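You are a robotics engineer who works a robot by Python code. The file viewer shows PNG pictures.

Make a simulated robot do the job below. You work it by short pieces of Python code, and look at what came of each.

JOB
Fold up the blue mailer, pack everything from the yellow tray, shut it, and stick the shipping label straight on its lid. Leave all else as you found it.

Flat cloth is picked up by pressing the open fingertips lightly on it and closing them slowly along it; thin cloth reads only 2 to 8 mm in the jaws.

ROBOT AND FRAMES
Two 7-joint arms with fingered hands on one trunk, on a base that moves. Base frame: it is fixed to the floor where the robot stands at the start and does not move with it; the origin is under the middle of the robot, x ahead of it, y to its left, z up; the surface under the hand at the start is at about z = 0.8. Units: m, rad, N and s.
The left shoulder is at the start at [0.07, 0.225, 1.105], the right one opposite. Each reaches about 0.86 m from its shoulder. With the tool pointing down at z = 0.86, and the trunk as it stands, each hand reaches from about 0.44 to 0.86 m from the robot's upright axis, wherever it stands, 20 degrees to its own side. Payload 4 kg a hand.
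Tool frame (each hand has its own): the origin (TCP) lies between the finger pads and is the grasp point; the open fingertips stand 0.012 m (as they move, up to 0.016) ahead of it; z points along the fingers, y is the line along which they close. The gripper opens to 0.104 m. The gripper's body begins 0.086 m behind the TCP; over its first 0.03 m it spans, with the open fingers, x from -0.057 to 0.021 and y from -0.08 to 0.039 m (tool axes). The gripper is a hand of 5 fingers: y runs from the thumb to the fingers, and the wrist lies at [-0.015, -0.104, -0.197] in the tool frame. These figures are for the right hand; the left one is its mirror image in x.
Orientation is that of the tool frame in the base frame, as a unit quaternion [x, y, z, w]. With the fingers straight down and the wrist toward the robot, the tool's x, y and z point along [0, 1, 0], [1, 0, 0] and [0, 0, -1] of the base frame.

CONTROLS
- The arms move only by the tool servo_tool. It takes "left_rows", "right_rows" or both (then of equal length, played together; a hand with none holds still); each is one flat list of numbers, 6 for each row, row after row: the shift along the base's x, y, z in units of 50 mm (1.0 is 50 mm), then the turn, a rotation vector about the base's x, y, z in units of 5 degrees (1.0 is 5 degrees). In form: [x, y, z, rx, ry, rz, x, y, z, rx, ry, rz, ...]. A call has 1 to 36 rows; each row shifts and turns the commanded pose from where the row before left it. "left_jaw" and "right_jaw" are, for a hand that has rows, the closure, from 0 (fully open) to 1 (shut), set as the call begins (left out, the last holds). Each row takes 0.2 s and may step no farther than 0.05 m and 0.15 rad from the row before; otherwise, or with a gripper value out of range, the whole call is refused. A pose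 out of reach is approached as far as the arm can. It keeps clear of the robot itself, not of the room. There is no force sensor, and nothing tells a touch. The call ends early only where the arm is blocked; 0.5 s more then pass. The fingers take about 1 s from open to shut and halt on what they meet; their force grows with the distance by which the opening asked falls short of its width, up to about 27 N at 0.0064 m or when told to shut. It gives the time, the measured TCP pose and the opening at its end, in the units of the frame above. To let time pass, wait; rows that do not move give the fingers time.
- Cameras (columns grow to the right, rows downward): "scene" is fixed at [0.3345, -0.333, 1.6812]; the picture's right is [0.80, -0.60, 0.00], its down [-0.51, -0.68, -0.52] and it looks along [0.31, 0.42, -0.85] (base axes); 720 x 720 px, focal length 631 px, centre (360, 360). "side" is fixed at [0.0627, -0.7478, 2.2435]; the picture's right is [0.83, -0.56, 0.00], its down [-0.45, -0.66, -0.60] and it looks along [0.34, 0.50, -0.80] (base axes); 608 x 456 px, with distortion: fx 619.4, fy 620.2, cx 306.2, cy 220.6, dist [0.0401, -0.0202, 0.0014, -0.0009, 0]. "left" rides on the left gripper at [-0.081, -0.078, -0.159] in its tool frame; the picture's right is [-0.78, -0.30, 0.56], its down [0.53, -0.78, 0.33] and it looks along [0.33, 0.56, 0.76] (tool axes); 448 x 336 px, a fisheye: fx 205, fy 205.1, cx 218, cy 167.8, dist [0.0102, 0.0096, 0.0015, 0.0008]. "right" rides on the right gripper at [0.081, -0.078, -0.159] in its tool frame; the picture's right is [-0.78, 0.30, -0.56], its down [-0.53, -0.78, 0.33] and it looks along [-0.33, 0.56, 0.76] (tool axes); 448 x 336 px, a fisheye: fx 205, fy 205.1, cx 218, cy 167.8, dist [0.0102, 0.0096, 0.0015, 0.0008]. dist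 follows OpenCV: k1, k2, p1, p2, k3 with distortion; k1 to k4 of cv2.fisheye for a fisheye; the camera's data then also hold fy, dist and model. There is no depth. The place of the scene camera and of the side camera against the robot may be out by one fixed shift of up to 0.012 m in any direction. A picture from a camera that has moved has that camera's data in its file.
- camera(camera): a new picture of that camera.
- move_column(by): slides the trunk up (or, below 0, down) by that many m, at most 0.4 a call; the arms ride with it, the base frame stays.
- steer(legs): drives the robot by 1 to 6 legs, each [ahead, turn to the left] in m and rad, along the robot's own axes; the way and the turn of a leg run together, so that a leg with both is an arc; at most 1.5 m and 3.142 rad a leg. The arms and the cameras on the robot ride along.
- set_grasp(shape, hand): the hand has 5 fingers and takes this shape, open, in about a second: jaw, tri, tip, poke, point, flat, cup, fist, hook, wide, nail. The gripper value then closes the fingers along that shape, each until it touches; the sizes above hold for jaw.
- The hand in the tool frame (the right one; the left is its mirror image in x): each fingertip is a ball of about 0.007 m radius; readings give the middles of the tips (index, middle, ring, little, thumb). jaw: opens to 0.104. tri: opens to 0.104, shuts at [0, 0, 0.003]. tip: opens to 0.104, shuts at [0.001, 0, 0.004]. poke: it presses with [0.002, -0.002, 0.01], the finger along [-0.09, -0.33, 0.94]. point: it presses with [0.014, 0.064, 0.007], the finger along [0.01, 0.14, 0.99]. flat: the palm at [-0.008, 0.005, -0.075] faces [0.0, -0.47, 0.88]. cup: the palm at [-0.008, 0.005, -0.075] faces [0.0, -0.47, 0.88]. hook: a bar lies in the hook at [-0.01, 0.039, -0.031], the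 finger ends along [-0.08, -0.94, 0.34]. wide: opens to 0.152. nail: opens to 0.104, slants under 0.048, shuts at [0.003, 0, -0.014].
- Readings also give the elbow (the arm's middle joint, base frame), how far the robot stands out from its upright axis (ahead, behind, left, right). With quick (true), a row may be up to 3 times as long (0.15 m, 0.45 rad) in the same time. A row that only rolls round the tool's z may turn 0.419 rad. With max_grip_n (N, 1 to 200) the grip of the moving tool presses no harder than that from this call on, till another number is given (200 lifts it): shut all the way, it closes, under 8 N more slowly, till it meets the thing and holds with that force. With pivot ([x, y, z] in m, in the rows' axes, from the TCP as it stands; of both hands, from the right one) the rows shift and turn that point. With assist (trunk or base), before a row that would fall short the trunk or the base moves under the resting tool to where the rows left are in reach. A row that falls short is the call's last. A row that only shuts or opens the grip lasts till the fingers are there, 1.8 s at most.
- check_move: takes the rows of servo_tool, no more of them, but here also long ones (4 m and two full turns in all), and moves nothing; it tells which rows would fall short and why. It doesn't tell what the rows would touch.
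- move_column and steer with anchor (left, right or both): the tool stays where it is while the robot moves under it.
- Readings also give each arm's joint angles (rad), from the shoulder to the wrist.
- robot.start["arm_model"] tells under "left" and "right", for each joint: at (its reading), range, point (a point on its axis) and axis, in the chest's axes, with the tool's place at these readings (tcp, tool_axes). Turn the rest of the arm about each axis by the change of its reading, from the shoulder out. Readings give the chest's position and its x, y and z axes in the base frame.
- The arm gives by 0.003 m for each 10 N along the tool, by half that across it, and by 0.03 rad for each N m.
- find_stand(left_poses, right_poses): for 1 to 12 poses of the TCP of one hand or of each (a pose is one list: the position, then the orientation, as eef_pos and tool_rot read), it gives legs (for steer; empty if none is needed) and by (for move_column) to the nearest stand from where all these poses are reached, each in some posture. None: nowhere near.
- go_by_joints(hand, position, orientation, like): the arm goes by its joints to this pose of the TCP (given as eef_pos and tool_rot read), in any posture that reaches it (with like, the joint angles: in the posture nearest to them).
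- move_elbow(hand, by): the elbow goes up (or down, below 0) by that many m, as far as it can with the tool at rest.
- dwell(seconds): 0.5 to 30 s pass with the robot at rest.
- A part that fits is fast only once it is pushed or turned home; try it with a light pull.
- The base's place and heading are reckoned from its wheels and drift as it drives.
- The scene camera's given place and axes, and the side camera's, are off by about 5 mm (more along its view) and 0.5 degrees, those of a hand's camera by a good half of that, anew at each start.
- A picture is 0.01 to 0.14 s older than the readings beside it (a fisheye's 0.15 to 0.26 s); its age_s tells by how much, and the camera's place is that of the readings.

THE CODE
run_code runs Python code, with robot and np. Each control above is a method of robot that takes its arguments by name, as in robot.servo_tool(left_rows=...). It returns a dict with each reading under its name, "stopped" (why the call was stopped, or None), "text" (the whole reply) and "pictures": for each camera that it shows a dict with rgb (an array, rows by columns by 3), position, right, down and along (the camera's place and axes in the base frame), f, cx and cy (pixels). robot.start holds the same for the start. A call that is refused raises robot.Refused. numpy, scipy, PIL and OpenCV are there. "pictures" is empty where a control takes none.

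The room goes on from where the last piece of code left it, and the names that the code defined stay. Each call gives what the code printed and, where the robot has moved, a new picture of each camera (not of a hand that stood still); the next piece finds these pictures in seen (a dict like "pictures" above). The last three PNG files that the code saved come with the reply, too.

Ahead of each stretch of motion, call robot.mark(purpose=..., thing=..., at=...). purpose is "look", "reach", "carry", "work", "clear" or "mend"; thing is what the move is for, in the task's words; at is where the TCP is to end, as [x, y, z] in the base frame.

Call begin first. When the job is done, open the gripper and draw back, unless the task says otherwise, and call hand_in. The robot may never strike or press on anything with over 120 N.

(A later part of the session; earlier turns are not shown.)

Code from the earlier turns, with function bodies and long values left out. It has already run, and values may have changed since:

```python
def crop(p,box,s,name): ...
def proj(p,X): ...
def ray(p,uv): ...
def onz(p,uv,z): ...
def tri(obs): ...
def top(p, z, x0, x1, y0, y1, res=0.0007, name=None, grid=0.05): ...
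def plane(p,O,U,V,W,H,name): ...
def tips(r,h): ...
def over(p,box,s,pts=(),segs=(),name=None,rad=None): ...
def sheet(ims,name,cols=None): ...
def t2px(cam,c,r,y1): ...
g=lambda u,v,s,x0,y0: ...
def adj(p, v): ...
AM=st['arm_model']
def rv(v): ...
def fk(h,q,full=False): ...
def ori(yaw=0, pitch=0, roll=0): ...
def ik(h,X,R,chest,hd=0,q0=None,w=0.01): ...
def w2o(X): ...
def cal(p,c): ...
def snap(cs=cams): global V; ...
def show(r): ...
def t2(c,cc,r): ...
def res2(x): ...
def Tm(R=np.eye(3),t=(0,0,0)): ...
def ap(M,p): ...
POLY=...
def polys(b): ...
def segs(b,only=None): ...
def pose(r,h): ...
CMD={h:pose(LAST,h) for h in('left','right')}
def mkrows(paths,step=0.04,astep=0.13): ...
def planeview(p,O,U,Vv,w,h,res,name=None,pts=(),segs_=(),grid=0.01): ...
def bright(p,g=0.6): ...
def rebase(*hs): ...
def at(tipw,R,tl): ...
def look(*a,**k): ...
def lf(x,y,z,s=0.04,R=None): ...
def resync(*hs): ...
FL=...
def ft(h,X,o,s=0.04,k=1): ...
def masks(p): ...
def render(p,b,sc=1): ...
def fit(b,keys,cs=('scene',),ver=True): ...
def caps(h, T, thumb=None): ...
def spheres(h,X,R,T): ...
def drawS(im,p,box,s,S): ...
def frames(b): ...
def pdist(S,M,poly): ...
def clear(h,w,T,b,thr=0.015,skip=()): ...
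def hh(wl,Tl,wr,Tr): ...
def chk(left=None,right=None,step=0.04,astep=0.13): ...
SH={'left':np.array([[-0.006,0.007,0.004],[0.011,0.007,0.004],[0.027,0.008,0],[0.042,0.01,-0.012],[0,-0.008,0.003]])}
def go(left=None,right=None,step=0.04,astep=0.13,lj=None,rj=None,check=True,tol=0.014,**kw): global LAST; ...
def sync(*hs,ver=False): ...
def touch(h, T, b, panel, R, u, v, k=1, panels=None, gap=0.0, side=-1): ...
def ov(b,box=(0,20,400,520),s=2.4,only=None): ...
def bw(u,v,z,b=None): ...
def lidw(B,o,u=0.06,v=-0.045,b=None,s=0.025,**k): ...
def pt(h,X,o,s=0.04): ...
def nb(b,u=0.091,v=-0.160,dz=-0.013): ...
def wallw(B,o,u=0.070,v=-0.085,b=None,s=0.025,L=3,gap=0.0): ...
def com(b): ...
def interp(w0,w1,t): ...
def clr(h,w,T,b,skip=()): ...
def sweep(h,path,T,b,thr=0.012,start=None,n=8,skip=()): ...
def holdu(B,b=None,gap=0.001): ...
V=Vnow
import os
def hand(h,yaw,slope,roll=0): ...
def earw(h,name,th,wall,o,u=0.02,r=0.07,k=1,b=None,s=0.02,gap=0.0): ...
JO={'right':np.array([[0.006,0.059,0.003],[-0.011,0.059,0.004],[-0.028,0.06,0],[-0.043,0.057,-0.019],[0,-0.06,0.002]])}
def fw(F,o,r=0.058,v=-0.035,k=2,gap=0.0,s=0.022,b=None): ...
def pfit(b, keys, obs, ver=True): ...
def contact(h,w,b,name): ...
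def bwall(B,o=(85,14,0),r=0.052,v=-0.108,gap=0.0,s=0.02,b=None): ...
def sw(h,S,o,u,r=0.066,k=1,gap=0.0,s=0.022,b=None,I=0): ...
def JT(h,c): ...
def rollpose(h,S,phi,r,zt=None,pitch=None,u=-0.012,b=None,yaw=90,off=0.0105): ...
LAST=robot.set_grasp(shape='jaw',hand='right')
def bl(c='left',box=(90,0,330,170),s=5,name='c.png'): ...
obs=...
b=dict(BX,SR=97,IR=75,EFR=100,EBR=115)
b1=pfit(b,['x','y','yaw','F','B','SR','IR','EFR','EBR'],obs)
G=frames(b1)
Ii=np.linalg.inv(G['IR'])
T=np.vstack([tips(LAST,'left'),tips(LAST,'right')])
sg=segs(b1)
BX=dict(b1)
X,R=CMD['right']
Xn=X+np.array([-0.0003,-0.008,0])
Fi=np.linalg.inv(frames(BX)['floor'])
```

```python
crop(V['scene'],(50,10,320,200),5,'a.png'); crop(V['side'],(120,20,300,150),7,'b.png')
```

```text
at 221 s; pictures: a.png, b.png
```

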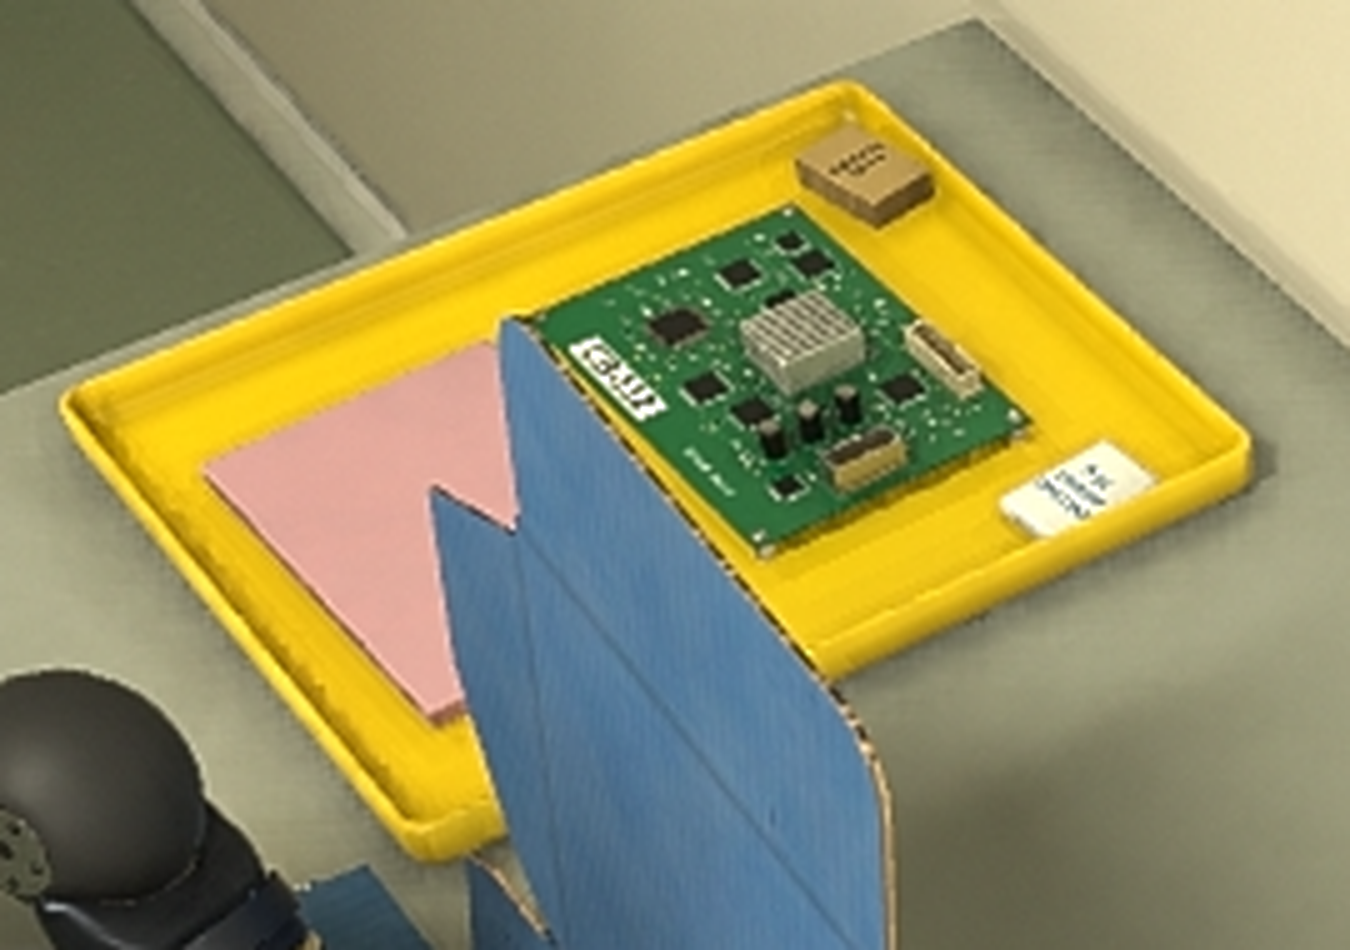

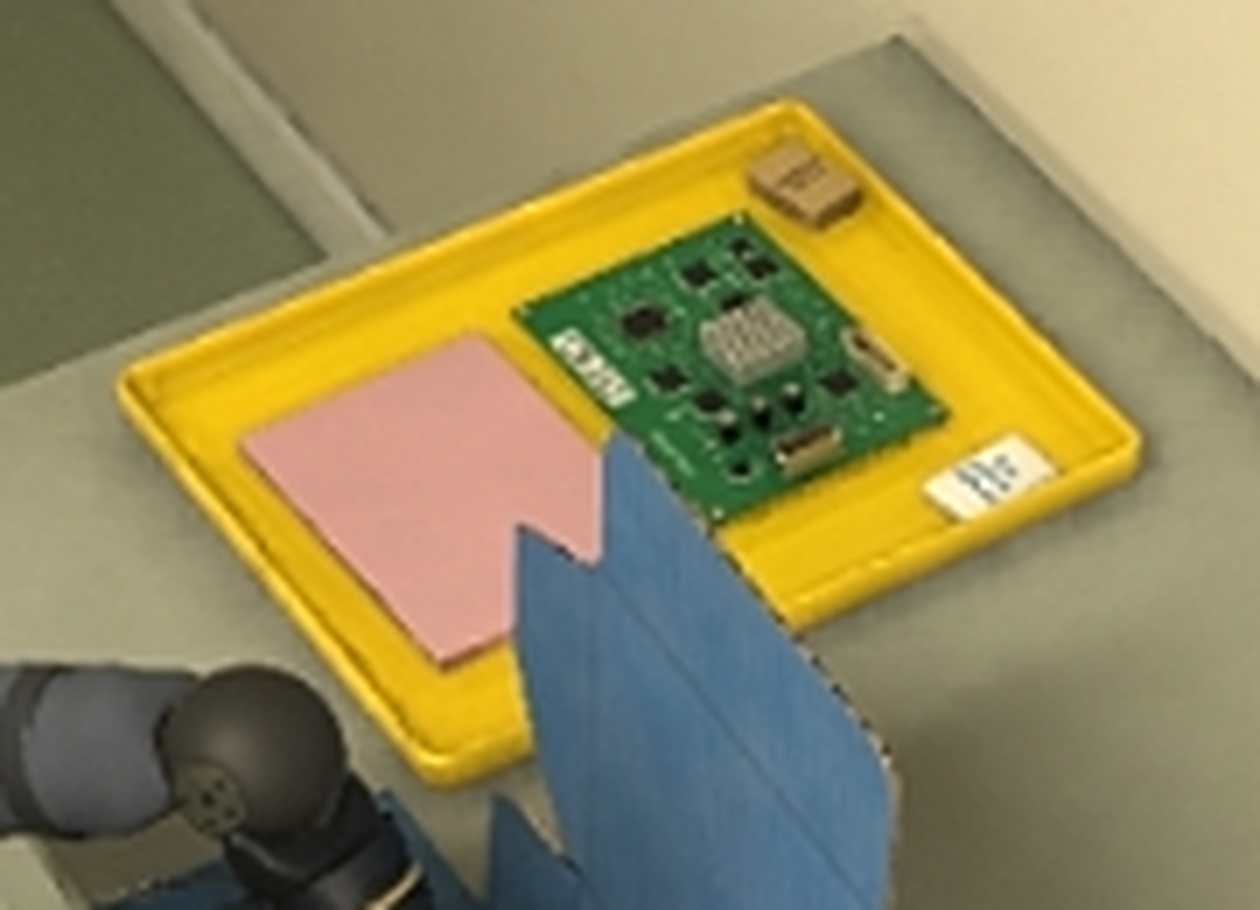

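```python
def px(box,s,uv): return (box[0]+uv[0]/s-0.5,box[1]+uv[1]/s-0.5)
for z in(0.825,0.83):
    print(z,[np.round(onz(V['scene'],px((50,10),5,p),z),3) for p in[(56,398),(855,76),(1258,435),(408,838)]])
    print(z,[np.round(onz(V['side'],px((120,20),7,p),z),3) for p in[(110,378),(795,92),(1148,440),(432,772)]])
print(onz(V['scene'],px((50,10),5,(428,864)),0.799))
TRAY=np.array([onz(V['scene'],px((50,10),5,p),0.828)[:2] for p in[(56,398),(855,76),(1258,435),(408,838)]])
def trayclr(h,w,T):
    S,N=spheres(h,np.array(w[0]),w[1],T); S[[n=='wrist' for n in N],3]=0.036
    S2=S.copy(); S2[:,2]=np.maximum(S[:,2],0.83)
    d,q=pdist(S2,Tm(np.eye(3),(0,0,0.83)),TRAY); i=d.argmin(); return d[i],N[i]
chest=np.array(LAST['chest position']); hd=LAST['robot x, y, heading'][2]
print(AM['left']['range'])
BL=[(12,75,(80,15,0),.015,.07,0),(35,75,(78,15,0),.014,.071,0),(60,75,(74,15,0),.017,.074,0),(85,75,(70,15,0),.021,.056,1),(110,75,(66,15,0),.023,.063,1),(135,75,(62,15,0),.024,.068,1)]
q=LAST['left_joint angles']
for th,wl,o,u,r,k in BL:
    w,b=earw('left','EBL',th,wl,(-o[0],o[1],o[2]),u,r,k)
    c=clr('left',w,FL['left'],b); q,e1,e2,el=ik('left',w[0],w[1],chest,hd,q)
    print(th,np.round(w[0],3),contact('left',w,b,'EBL'),'tray %.0f %s'%(trayclr('left',w,FL['left'])[0]*1e3,trayclr('left',w,FL['left'])[1]),{k:(round(v[0]*1e3),v[1]) for k,v in c.items() if v[0]<0.012},'\n   ',np.round(q,2),round(e1,4),round(e2,3),np.round(el,3))
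```

```text
0.825 [array([0.518, 1.033, 0.825]), array([0.918, 1.044, 0.825]), array([0.926, 0.711, 0.825]), array([0.523, 0.697, 0.825])]
0.825 [array([0.516, 1.035, 0.825]), array([0.918, 1.049, 0.825]), array([0.923, 0.707, 0.825]), array([0.523, 0.695, 0.825])]
0.83 [array([0.517, 1.025, 0.83 ]), array([0.914, 1.036, 0.83 ]), array([0.922, 0.705, 0.83 ]), array([0.522, 0.691, 0.83 ])]
0.83 [array([0.515, 1.029, 0.83 ]), array([0.915, 1.043, 0.83 ]), array([0.92 , 0.702, 0.83 ]), array([0.521, 0.69 , 0.83 ])]
[0.5293 0.7099 0.799 ]
[[-1.15192, 2.96706], [-0.40143, 2.56563], [-2.56563, 2.56563], [0.03491, 2.51327], [-2.86234, 2.86234], [-2.00713, 2.00713], [-3.00197, 3.00197]]
12 [0.516 0.7   0.762] ('f0', array([ 0.02 ,  0.085, -0.008])) tray -7 palm {'EBL': (0, 'f0'), 'SL': (7, 'f0'), 'table': (7, 'f1')} 
    [ 0.44  0.7  -0.18  1.03  1.7  -1.55 -1.66] 0.0 0.0 [0.208 0.803 0.952]
35 [0.485 0.693 0.768] ('f0', array([ 0.014,  0.071, -0.008])) tray 2 palm {'EBL': (-1, 'f0'), 'SL': (10, 'f1')} 
    [ 0.27  0.74 -0.1   1.25  1.74 -1.49 -1.56] 0.0 0.0 [0.166 0.817 0.944]
60 [0.454 0.675 0.778] ('f0', array([ 0.017,  0.074, -0.008])) tray 22 palm {'EBL': (-1, 'f0')} 
    [ 0.07  0.76 -0.    1.49  1.74 -1.38 -1.43] 0.0 0.0 [0.12  0.825 0.937]
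85 [0.429 0.647 0.784] ('f0', array([ 0.018,  0.081, -0.008])) tray 53 palm {'EBL': (0, 'f0')} 
    [-0.08  0.75  0.06  1.7   1.69 -1.27 -1.3 ] 0.0 0.0 [0.083 0.824 0.932]
110 [0.416 0.616 0.787] ('f1', array([ 0.023,  0.063, -0.008])) tray 78 palm {'EBL': (-1, 'f1')} 
    [-0.16  0.71  0.07  1.84  1.6  -1.17 -1.17] 0.0 0.0 [0.061 0.817 0.925]
135 [0.417 0.584 0.786] ('f1', array([ 0.024,  0.068, -0.008])) tray 94 palm {'EBL': (-1, 'f1')} 
    [-0.17  0.66  0.03  1.92  1.48 -1.09 -1.04] 0.0 0.0 [0.056 0.803 0.914]
at 221 s; pictures: none, as the robot has not moved
```

```python
BL=[(0,(78,19,-4),.032,.068,0),(15,(78,18,-3),.03,.069,0),(35,(78,17,0),.026,.070,0),(60,(74,15,0),.025,.072,0),(85,(70,15,0),.026,.056,1),(110,(66,15,0),.026,.063,1),(135,(62,15,0),.026,.068,1)]
PL=[];BS=[]
for th,o,u,r,k in BL:
    w,b=earw('left','EBL',th,BX['B'],(-o[0],o[1],o[2]),u,r,k); PL.append(w); BS.append(b)
    c=clr('left',w,FL['left'],b); t=trayclr('left',w,FL['left'])
    print(th,np.round(w[0],3),contact('left',w,b,'EBL'),'tray %.0f %s'%(t[0]*1e3,t[1]),{k:(round(v[0]*1e3),v[1]) for k,v in c.items() if v[0]<0.015})
R0l=PL[0][1]
A3=(PL[0][0]+np.array([0.016,0,0.003]),R0l,0.025)
A2=(PL[0][0]+np.array([0.014,0.04,0.02]),R0l,0.04)
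A1=(PL[0][0]+np.array([-0.04,0.06,0.04]),R0l,0.04)
X,R=CMD['left']
U1=(X+np.array([0,0.012,0.03]),R,0.03)
sweep('left',[U1,(np.array([0.445,0.62,0.85]),ori(-76,10)),A1],SH['left'],BX,thr=0.03)
sweep('left',[A2,A3]+PL,FL['left'],[BX]*3+BS,start=A1,thr=0.015)
for w in(A1,A2,A3): print(np.round(w[0],3),trayclr('left',w,FL['left']),trayclr('left',w,JO['left']),clr('left',w,JO['left'],BX)['table'],clr('left',w,SH['left'],BX)['table'])
chk(left=[U1,(np.array([0.445,0.62,0.85]),ori(-76,10)),A1,A2,A3]+PL)
```

```text
0 [0.541 0.701 0.78 ] ('f0', array([ 0.041,  0.089, -0.007])) tray 8 th {'EBL': (-1, 'f0')}
15 [0.517 0.702 0.782] ('f0', array([ 0.036,  0.084, -0.008])) tray 14 palm {'EBL': (0, 'f0')}
35 [0.489 0.694 0.783] ('f0', array([ 0.026,  0.07 , -0.008])) tray 15 palm {'EBL': (-1, 'f0')}
60 [0.458 0.674 0.785] ('f0', array([ 0.025,  0.072, -0.008])) tray 25 palm {'EBL': (-1, 'f0')}
85 [0.43  0.647 0.789] ('f0', array([ 0.023,  0.081, -0.008])) tray 54 palm {'EBL': (0, 'f0')}
110 [0.417 0.616 0.791] ('f1', array([ 0.026,  0.063, -0.008])) tray 79 palm {'EBL': (-1, 'f1')}
135 [0.418 0.584 0.788] ('f1', array([ 0.026,  0.068, -0.008])) tray 95 palm {'EBL': (-1, 'f1')}
l 0 [0.422 0.464 0.834] floor:th -7i@0.1 | table:th -4@0.1
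l 1 [0.445 0.62  0.85 ] floor:th 21i@0.1 | SL:th 27i@0.5 | table:th 24@0.1
l 2 [0.501 0.761 0.82 ] IL:th 13i@0.8 | table:th 7@1.0
l 0 [0.555 0.741 0.8  ] 
l 1 [0.557 0.701 0.783] EBL:th 13i@1.0
l 2 [0.541 0.701 0.78 ] EBL:f0 -1o@1.0
l 3 [0.517 0.702 0.782] EBL:f0 -1o@0.1
l 4 [0.489 0.694 0.783] EBL:f0 -1o@0.9
l 5 [0.458 0.674 0.785] EBL:f0 -1o@0.6
l 6 [0.43  0.647 0.789] EBL:f0 -2o@0.5
l 7 [0.417 0.616 0.791] EBL:f1 -1o@0.6
l 8 [0.418 0.584 0.788] EBL:f1 -1o@0.6
[0.501 0.761 0.82 ] (np.float64(0.03417307882190838), 'f2') (np.float64(-0.004568109682677488), 'f1') (np.float64(-0.006642661604648206), 'th', '') (np.float64(0.006662409651607146), 'th', '')
[0.555 0.741 0.8  ] (np.float64(0.018381576188363932), 'th') (np.float64(-0.009999999999999998), 'th') (np.float64(-0.009), 'th', '') (np.float64(-0.009), 'th', '')
[0.557 0.701 0.783] (np.float64(0.009183443365444646), 'th') (np.float64(-0.017), 'th') (np.float64(-0.009), 'th', '') (np.float64(-0.009), 'th', '')
27 rows: every row is in reach
at 224 s; pictures: scene, side
```

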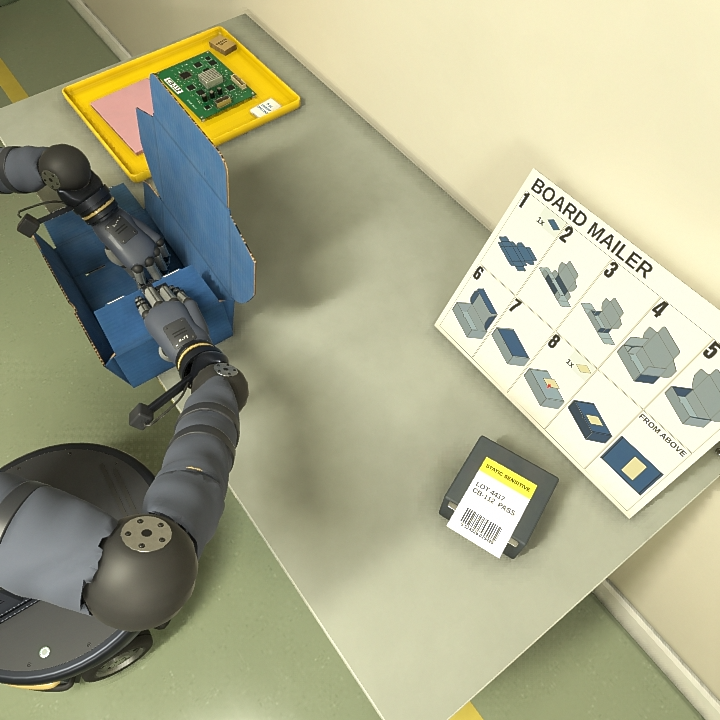

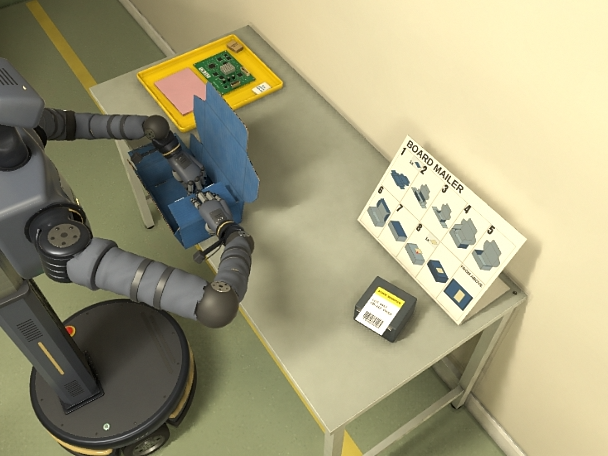

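```python
up=np.array([0,0,0.004])
PL[0]=(PL[0][0]+up,)+PL[0][1:]; PL[1]=(PL[1][0]+up/2,)+PL[1][1:]
A3=(PL[0][0]+np.array([0.014,0,0.003]),R0l,0.025)
A2=(PL[0][0]+np.array([0.012,0.04,0.022]),R0l,0.04)
A1=(np.array([0.50,0.76,0.868]),R0l,0.045)
Xr,Rr=CMD['right']
robot.mark(purpose='reach',thing='back-left ear of the mailer',at=[float(x) for x in A3[0]])
go(left=[U1,(np.array([0.44,0.62,0.865]),ori(-76,8),0.045),A1],right=[(Xr+np.array([0,0.0045,-0.001]),Rr)],tol=0.02)
LAST=robot.set_grasp(shape='flat',hand='left')
sweep('left',[A2,A3],FL['left'],BX,thr=0.02)
go(left=[A2,A3])
look(BX); ov(BX,(0,100,300,400),3.2)
```

```text
10 rows: every row is in reach
left t 228.6 pos [0.4994 0.763  0.8673] err mm [-0.6  3.  -0.7] deg [-0.   0.2 -0.1] gap 0.0001 q [0.419, 1.026, -0.251, 1.276, 1.955, -1.511, -1.539] el [0.1732, 0.8779, 1.0234]
right t 228.6 pos [0.4025 0.3063 0.8675] err mm [ 0.7 -0.   5.7] deg [ 2.2 -0.3  0.2] gap 0.0937 q [1.391, 0.899, -2.028, 1.831, 0.042, 0.56, 1.0] el [0.2499, -0.1035, 1.1279]
l 0 [0.553 0.741 0.806] EBL:f0 19o@0.9
l 1 [0.555 0.701 0.787] EBL:f0 11o@1.0
5 rows: every row is in reach
left t 232.5 pos [0.556  0.7023 0.7862] err mm [ 0.8  1.6 -0.5] deg [ 0.1  0.2 -0.1] gap 0.0001 q [0.586, 0.763, -0.391, 1.012, 1.768, -1.443, -1.641] el [0.2359, 0.8145, 0.9837]
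at 236 s; pictures: scene, left, side, c.png, a.png, b.png
```

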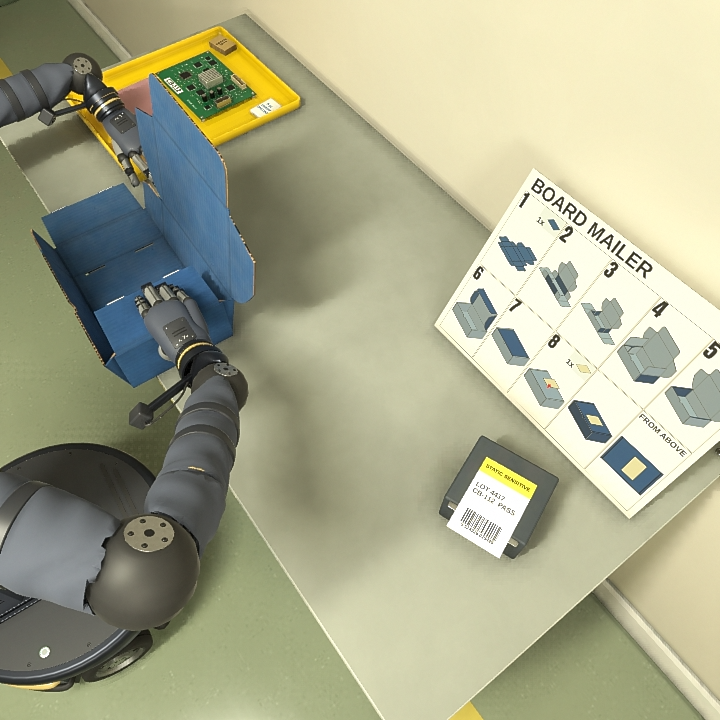

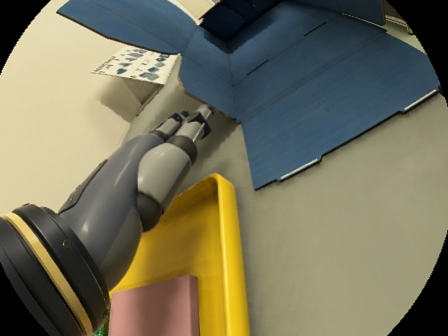

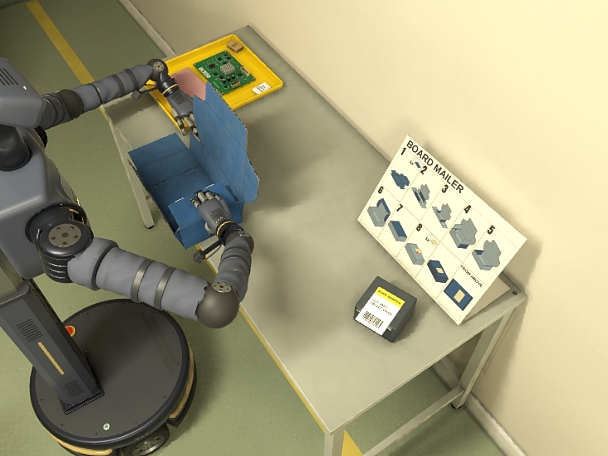

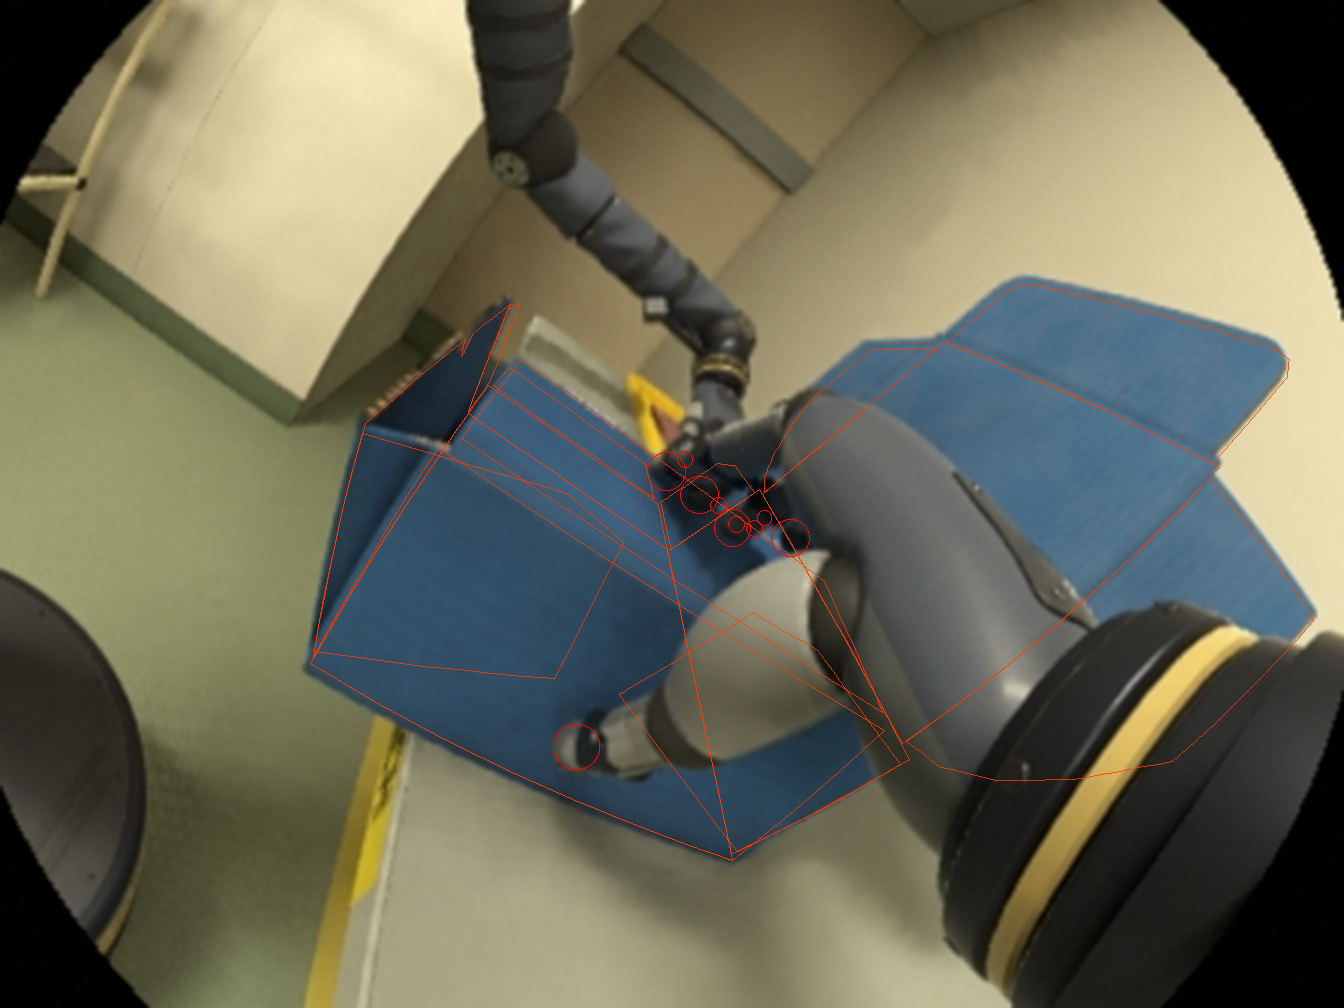

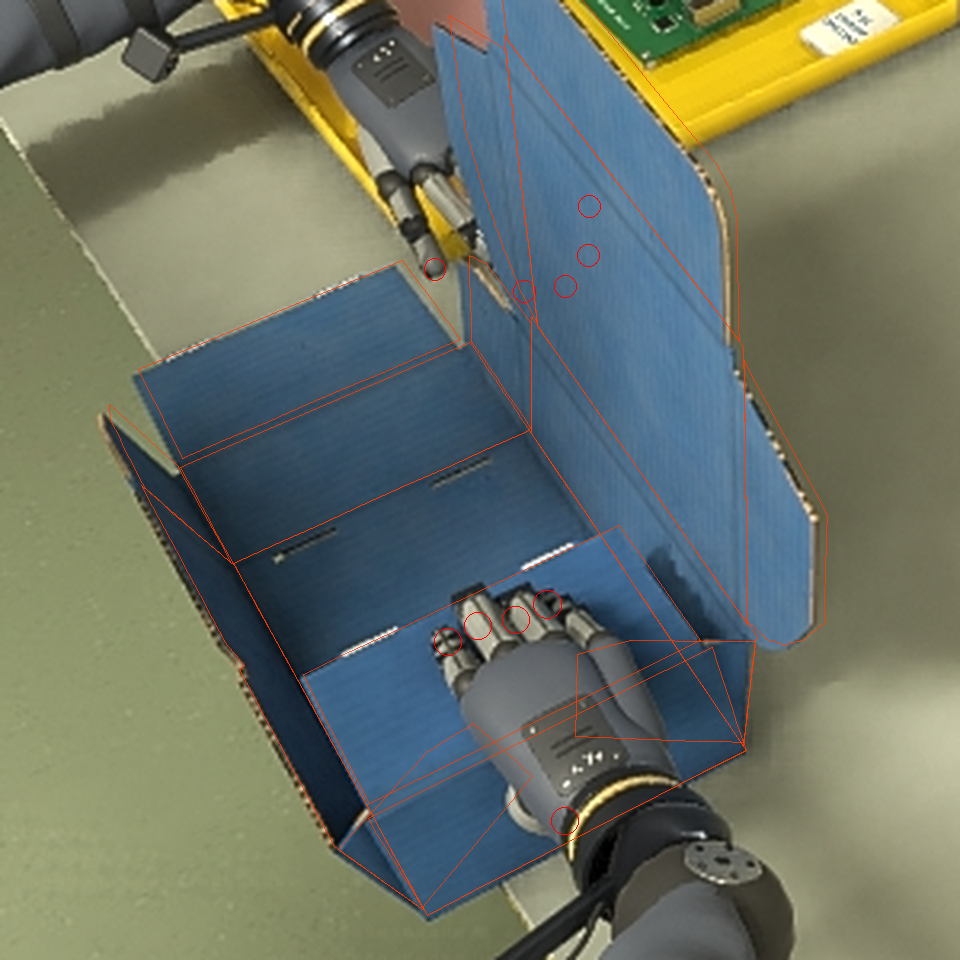

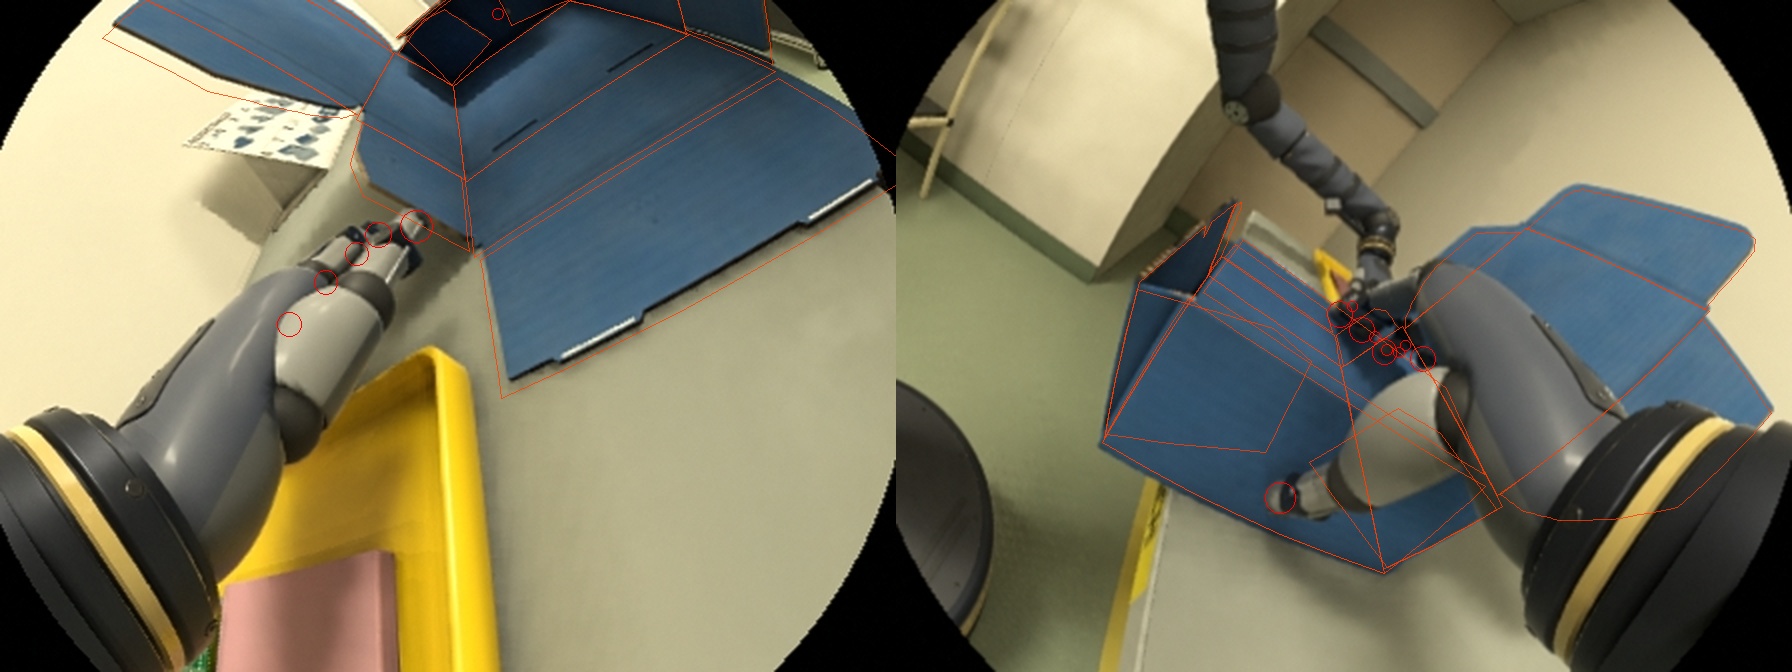

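```python
d=np.array([-0.0015,-0.002,0])
PL=[(w[0]+d,w[1],0.018) for w in PL]
robot.mark(purpose='work',thing='back-left ear of the mailer',at=[float(x) for x in PL[-1][0]])
go(left=PL[:5])
BX.update(x=BX['x']-0.001,y=BX['y']-0.0015,B=76)
look(dict(BX,EBL=85)); ov(dict(BX,EBL=85),(0,100,300,400),3.2); os.remove('c.png')
```

```text
11 rows: every row is in reach
left t 240.6 pos [0.4309 0.6447 0.7916] err mm [2.  0.1 2.9] deg [-0.1 -0.2 -0.2] gap 0.0961 q [-0.054, 0.984, -0.175, 1.719, 1.918, -1.028, -1.339] el [0.0939, 0.8746, 0.989]
at 244 s; pictures: scene, left, side, a.png, b.png
```

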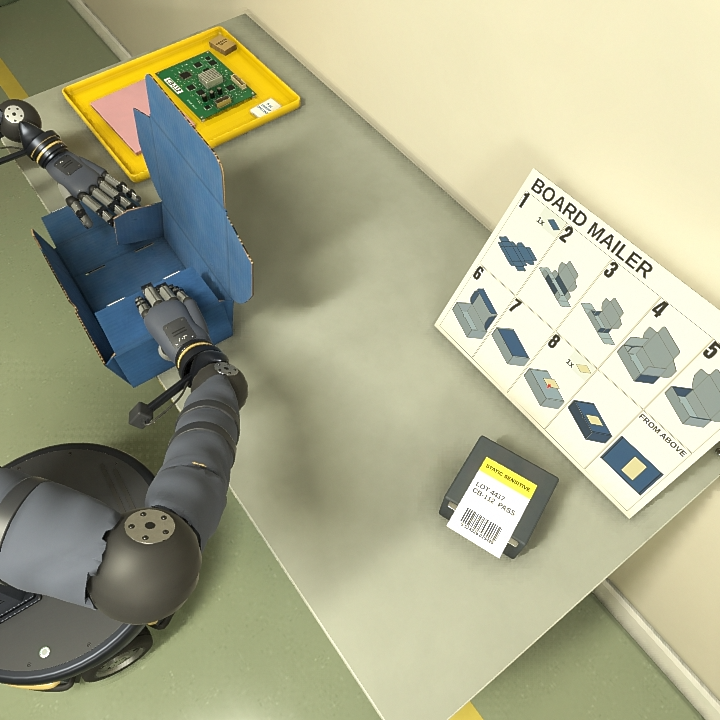

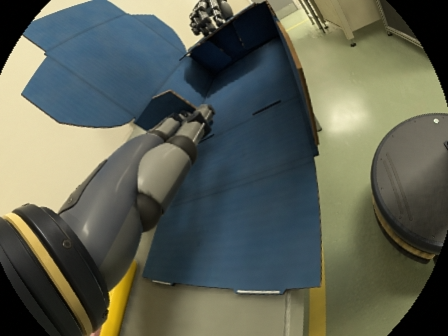

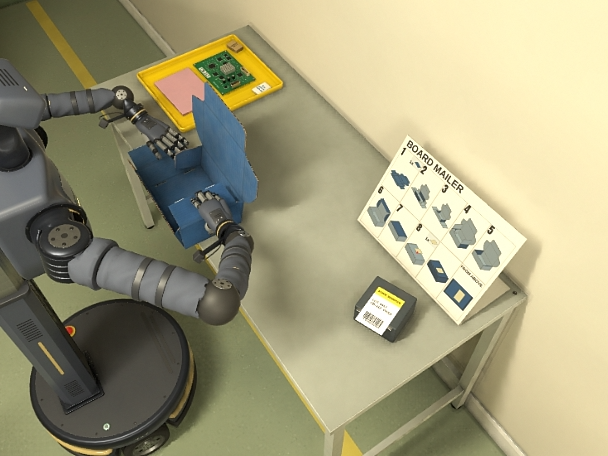

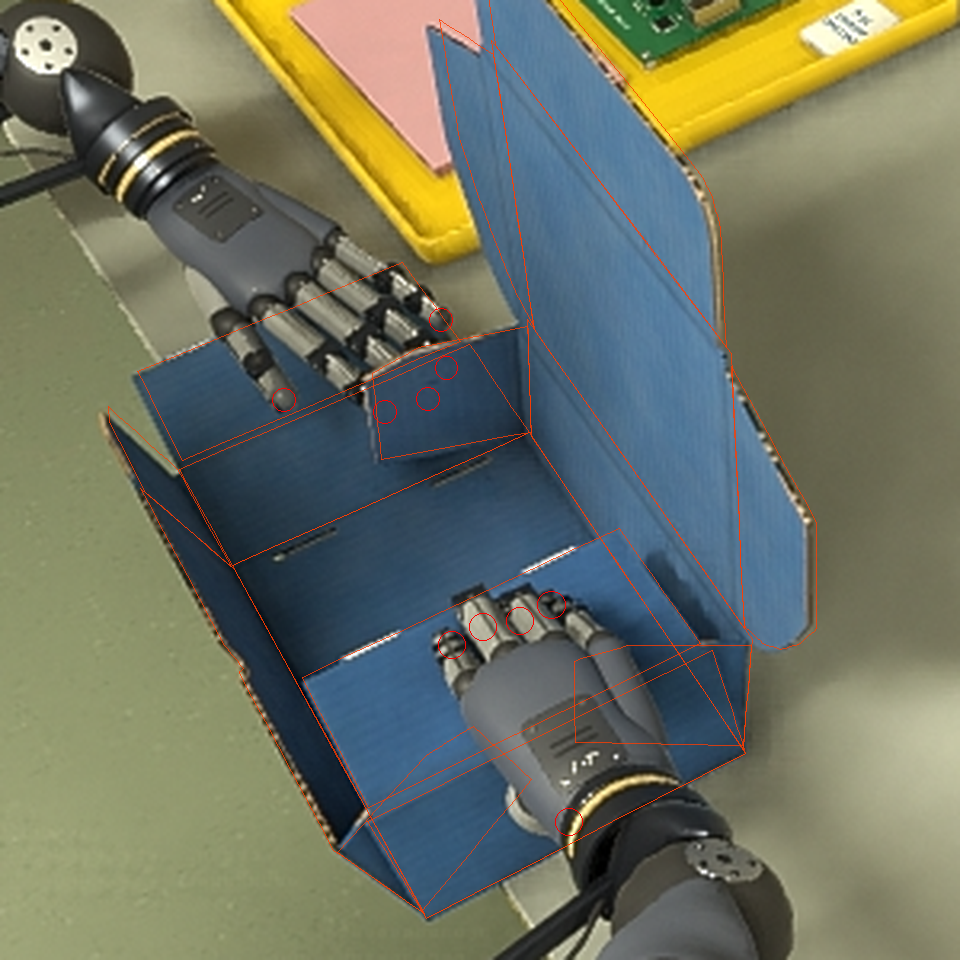

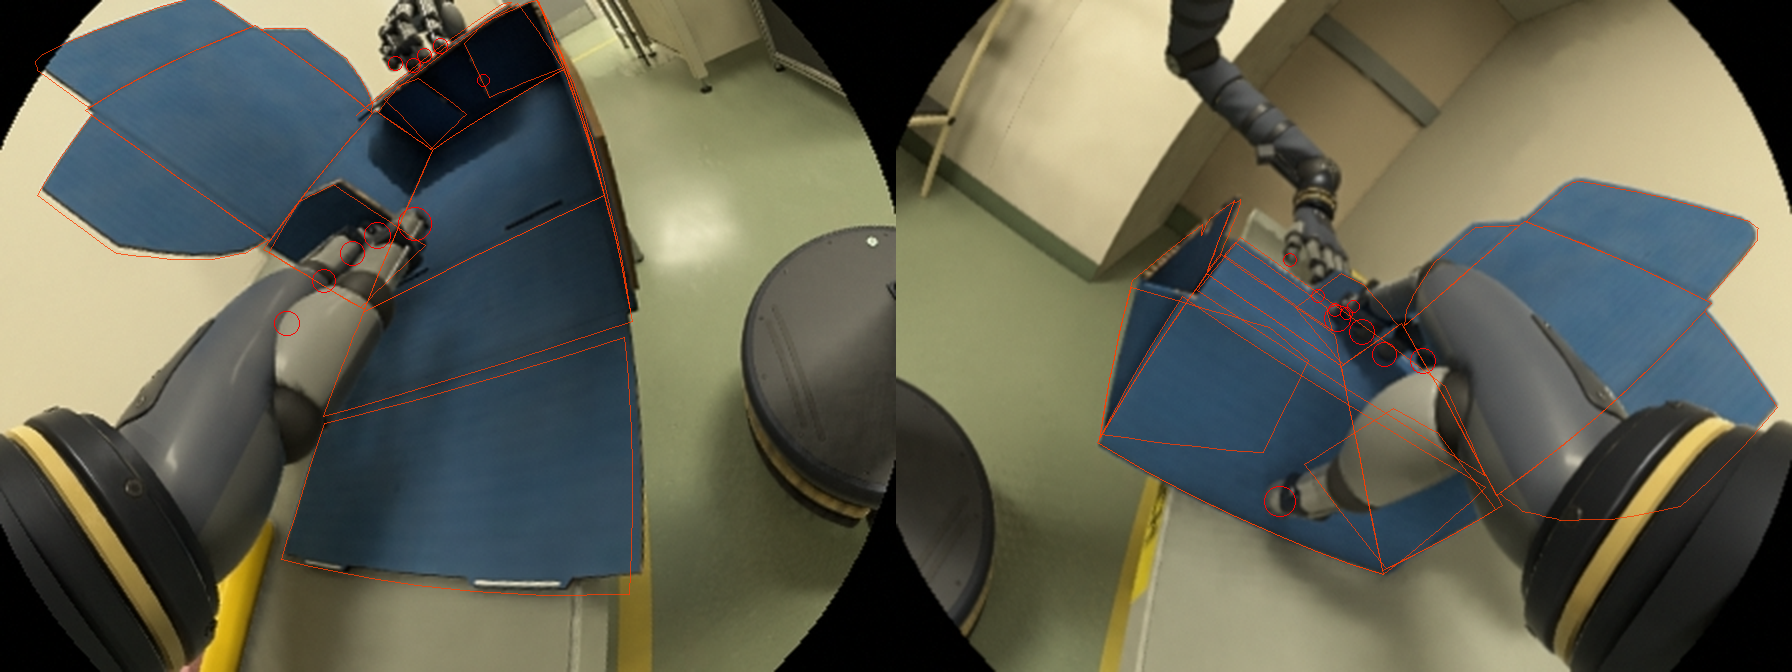

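```python
go(left=PL[5:])
LAST=robot.dwell(seconds=2)
look(dict(BX,EBL=135)); ov(dict(BX,EBL=135),(0,100,300,400),3.2); os.remove('c.png')
BX['EBL']=76
FLp=[(0,(58,10,4),.02,.071,3),(18,(60,11,4),.02,.072,3),(42,(66,13,3),.02,.06,2),(65,(72,14,3),.022,.066,2),(90,(78,15,10),.026,.058,1),(113,(82,15,20),.031,.05,0),(134,(85,15,24),.032,.052,0)]
PF=[];BS=[]
for th,o,u,r,k in FLp:
    w,b=earw('left','EFL',th,77,(-o[0],o[1],o[2]),u,r,k,s=0.018); PF.append(w); BS.append(b)
    c=clr('left',w,FL['left'],b); t=trayclr('left',w,FL['left'])
    print(th,np.round(w[0],3),contact('left',w,b,'EFL'),'tray %.0f %s'%(t[0]*1e3,t[1]),{k:(round(v[0]*1e3),v[1]) for k,v in c.items() if v[0]<0.015})
B3=(PF[0][0]+np.array([-0.014,0.003,0.002]),PF[0][1],0.03)
B2=(PF[0][0]+np.array([-0.012,0.05,0.008]),PF[0][1],0.04)
B1=(np.array([0.41,0.745,0.795]),hand('left',-63,14,2),0.045)
B0=(PL[4][0]+np.array([-0.004,0.015,0.002]),PL[5][1],0.03)
sweep('left',[B0,B1,B2,B3]+PF,FL['left'],[dict(BX,EBL=135)]+[BX]*4+BS,thr=0.015)
chk(left=[B0,B1,B2,B3]+PF)
```

```text
4 rows: every row is in reach
left t 247.2 pos [0.4198 0.5813 0.7917] err mm [ 3.3 -1.   3.3] deg [-0.  -0.1 -0.2] gap 0.0002 q [-0.113, 0.963, -0.25, 1.936, 1.676, -0.768, -1.023] el [0.0842, 0.8687, 0.9805]
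0 [0.247 0.64  0.758] ('f3', array([-0.02 ,  0.071, -0.008])) tray 201 f3 {'EFL': (-1, 'f3'), 'SL': (13, 'f3')}
18 [0.265 0.644 0.763] ('f2', array([-0.019,  0.037, -0.008])) tray 184 f3 {'F': (14, 'f1'), 'EFL': (-1, 'f2'), 'SL': (11, 'f2')}
42 [0.301 0.664 0.773] ('f2', array([-0.02 ,  0.06 , -0.008])) tray 150 f3 {'EFL': (-1, 'f2')}
65 [0.326 0.66  0.781] ('f1', array([-0.025,  0.044, -0.008])) tray 135 f3 {'EFL': (-1, 'f1')}
90 [0.347 0.644 0.79 ] ('f1', array([-0.026,  0.058, -0.008])) tray 114 palm {'EFL': (-1, 'f1')}
113 [0.352 0.619 0.787] ('f0', array([-0.031,  0.05 , -0.008])) tray 102 palm {'EFL': (-1, 'f0'), 'EBL': (-3, 'f3')}
134 [0.344 0.601 0.788] ('f0', array([-0.032,  0.052, -0.008])) tray 108 palm {'floor': (11, 'f3'), 'F': (9, 'th'), 'EFL': (-1, 'f0'), 'EBL': (2, 'f3'), 'SL': (11, 'f3'), 'table': (14, 'f3')}
l 0 [0.425 0.66  0.791] EBL:f1 -3o@0.2
l 1 [0.41  0.745 0.795] EBL:f0 13o@0.1
l 2 [0.235 0.69  0.766] EFL:f0 -6i@0.6
l 3 [0.233 0.643 0.76 ] EFL:f3 12o@0.8
l 4 [0.247 0.64  0.758] EFL:f3 -1o@1.0 | SL:f3 13i@1.0
l 5 [0.265 0.644 0.763] F:f1 14o@1.0 | EFL:f2 -1o@1.0 | SL:f2 10i@0.8
l 6 [0.301 0.664 0.773] F:f1 14o@0.1 | EFL:f2 -3o@0.5 | SL:f2 12i@0.1
l 7 [0.326 0.66  0.781] EFL:f1 -1o@0.8
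l 8 [0.347 0.644 0.79 ] EFL:f1 -2o@0.5
l 9 [0.352 0.619 0.787] EFL:f0 -1o@0.9 | EBL:f3 -3o@1.0
l 10 [0.344 0.601 0.788] floor:f3 11i@1.0 | F:th 9i@1.0 | EFL:f0 -1o@0.6 | EBL:f3 -5i@0.2 | SL:f3 11i@1.0 | table:f3 14@1.0
26 rows: every row is in reach
at 254 s; pictures: scene, left, side, a.png, b.png
```

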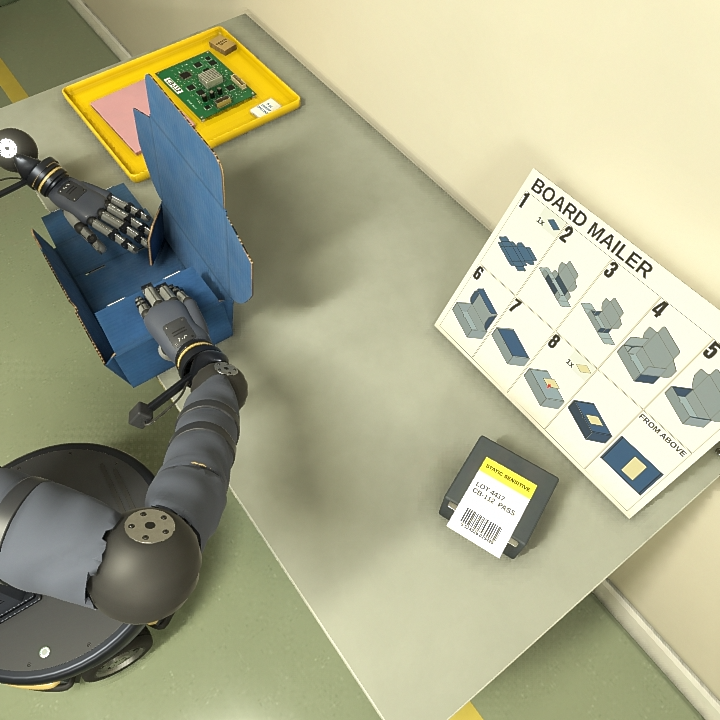

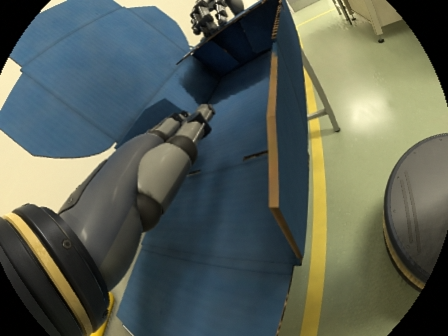

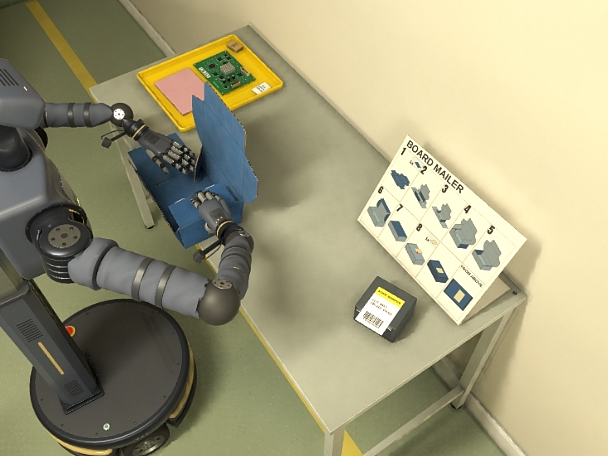

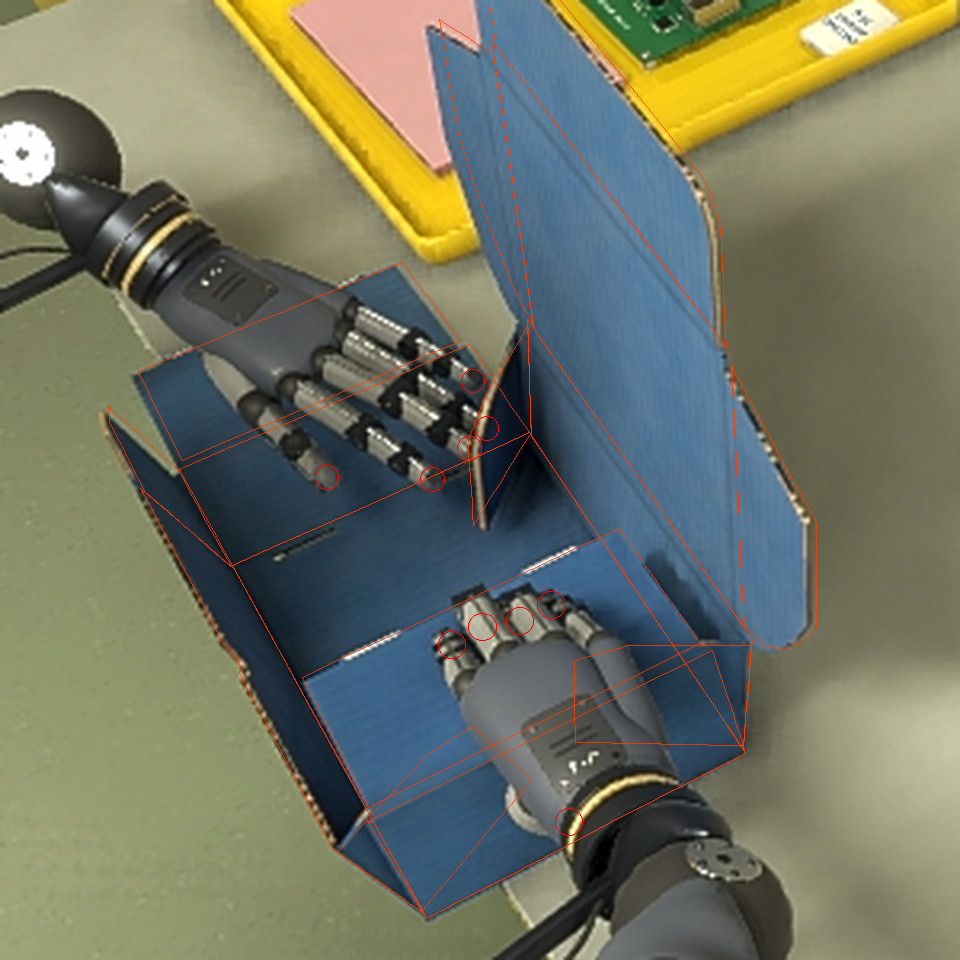

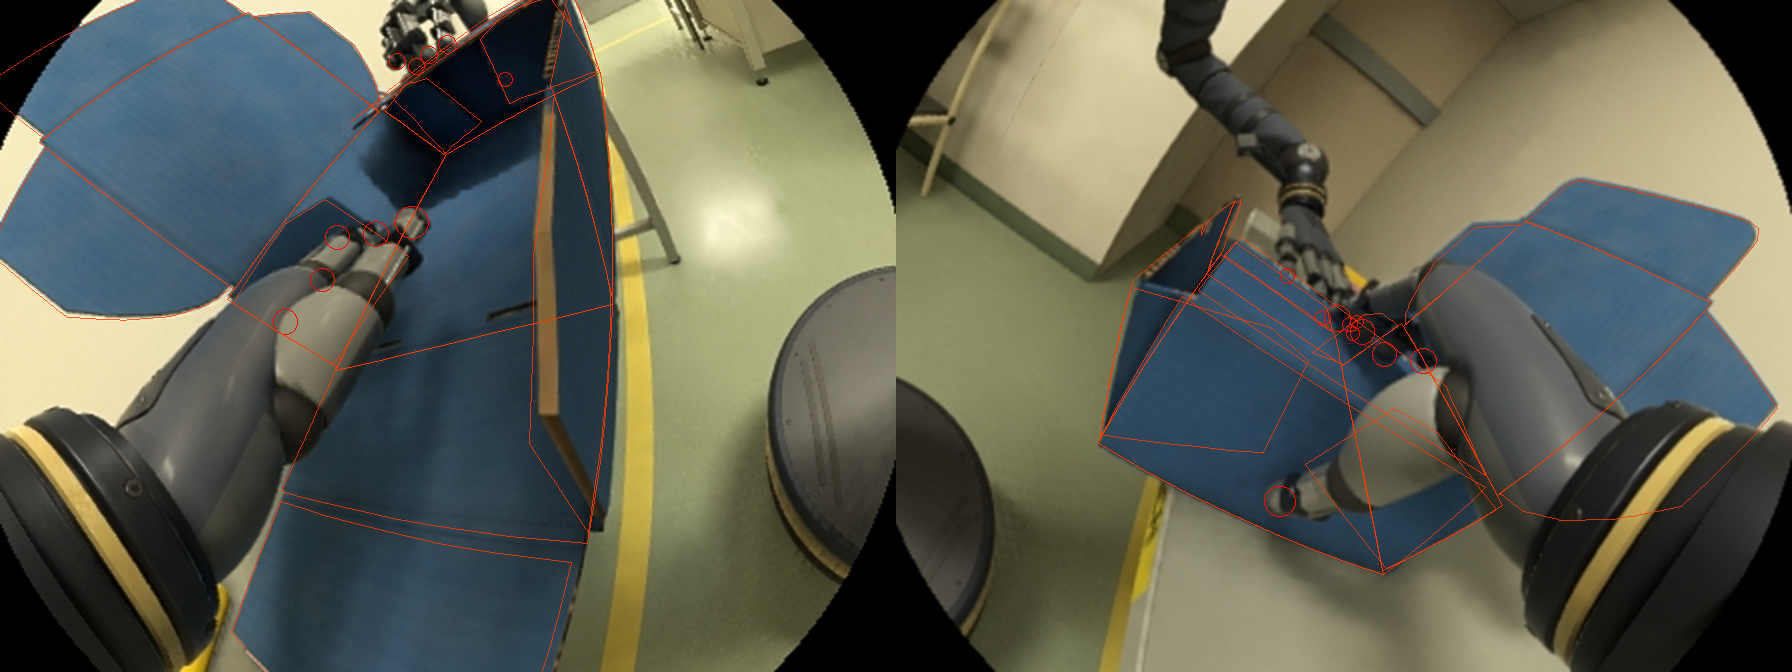

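```python
B1=(np.array([0.39,0.745,0.795]),hand('left',-63,14,2),0.045)
B1b=(np.array([0.28,0.745,0.778]),hand('left',-61,12,3),0.045)
B2=(PF[0][0]+np.array([-0.014,0.055,0.008]),PF[0][1],0.04)
sweep('left',[B0,B1,B1b,B2,B3],FL['left'],[dict(BX,EBL=135)]+[BX]*5,thr=0.02)
robot.mark(purpose='reach',thing='front-left ear of the mailer',at=[float(x) for x in B3[0]])
go(left=[B0,B1,B1b,B2,B3])
robot.mark(purpose='work',thing='front-left ear of the mailer',at=[float(x) for x in PF[-1][0]])
go(left=PF[:5])
b=dict(BX,EFL=90)
look(b); ov(b,(0,100,300,400),3.2); os.remove('c.png')
```

```text
l 0 [0.425 0.66  0.791] EBL:f1 -3o@0.2
l 1 [0.39  0.745 0.795] EBL:f0 13o@0.1
l 2 [0.28  0.745 0.778] 
l 3 [0.233 0.695 0.766] EFL:f1 13o@0.5
l 4 [0.233 0.643 0.76 ] EFL:f3 13o@1.0
13 rows: every row is in reach
left t 259.1 pos [0.2345 0.6413 0.7603] err mm [ 1.6 -1.2  0.2] deg [-0.2 -0.1 -0.2] gap 0.0002 q [-0.93, 0.569, 0.419, 2.068, 1.88, -1.004, -1.543] el [-0.1295, 0.7943, 0.9944]
10 rows: every row is in reach
left t 263.0 pos [0.3484 0.6441 0.7909] err mm [ 1.8 -0.2  0.5] deg [-0.3 -0.   0.1] gap 0.0002 q [-0.286, 0.92, 0.045, 1.819, 1.899, -1.246, -1.276] el [0.0509, 0.8658, 0.9769]
at 266 s; pictures: scene, left, side, a.png, b.png
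```

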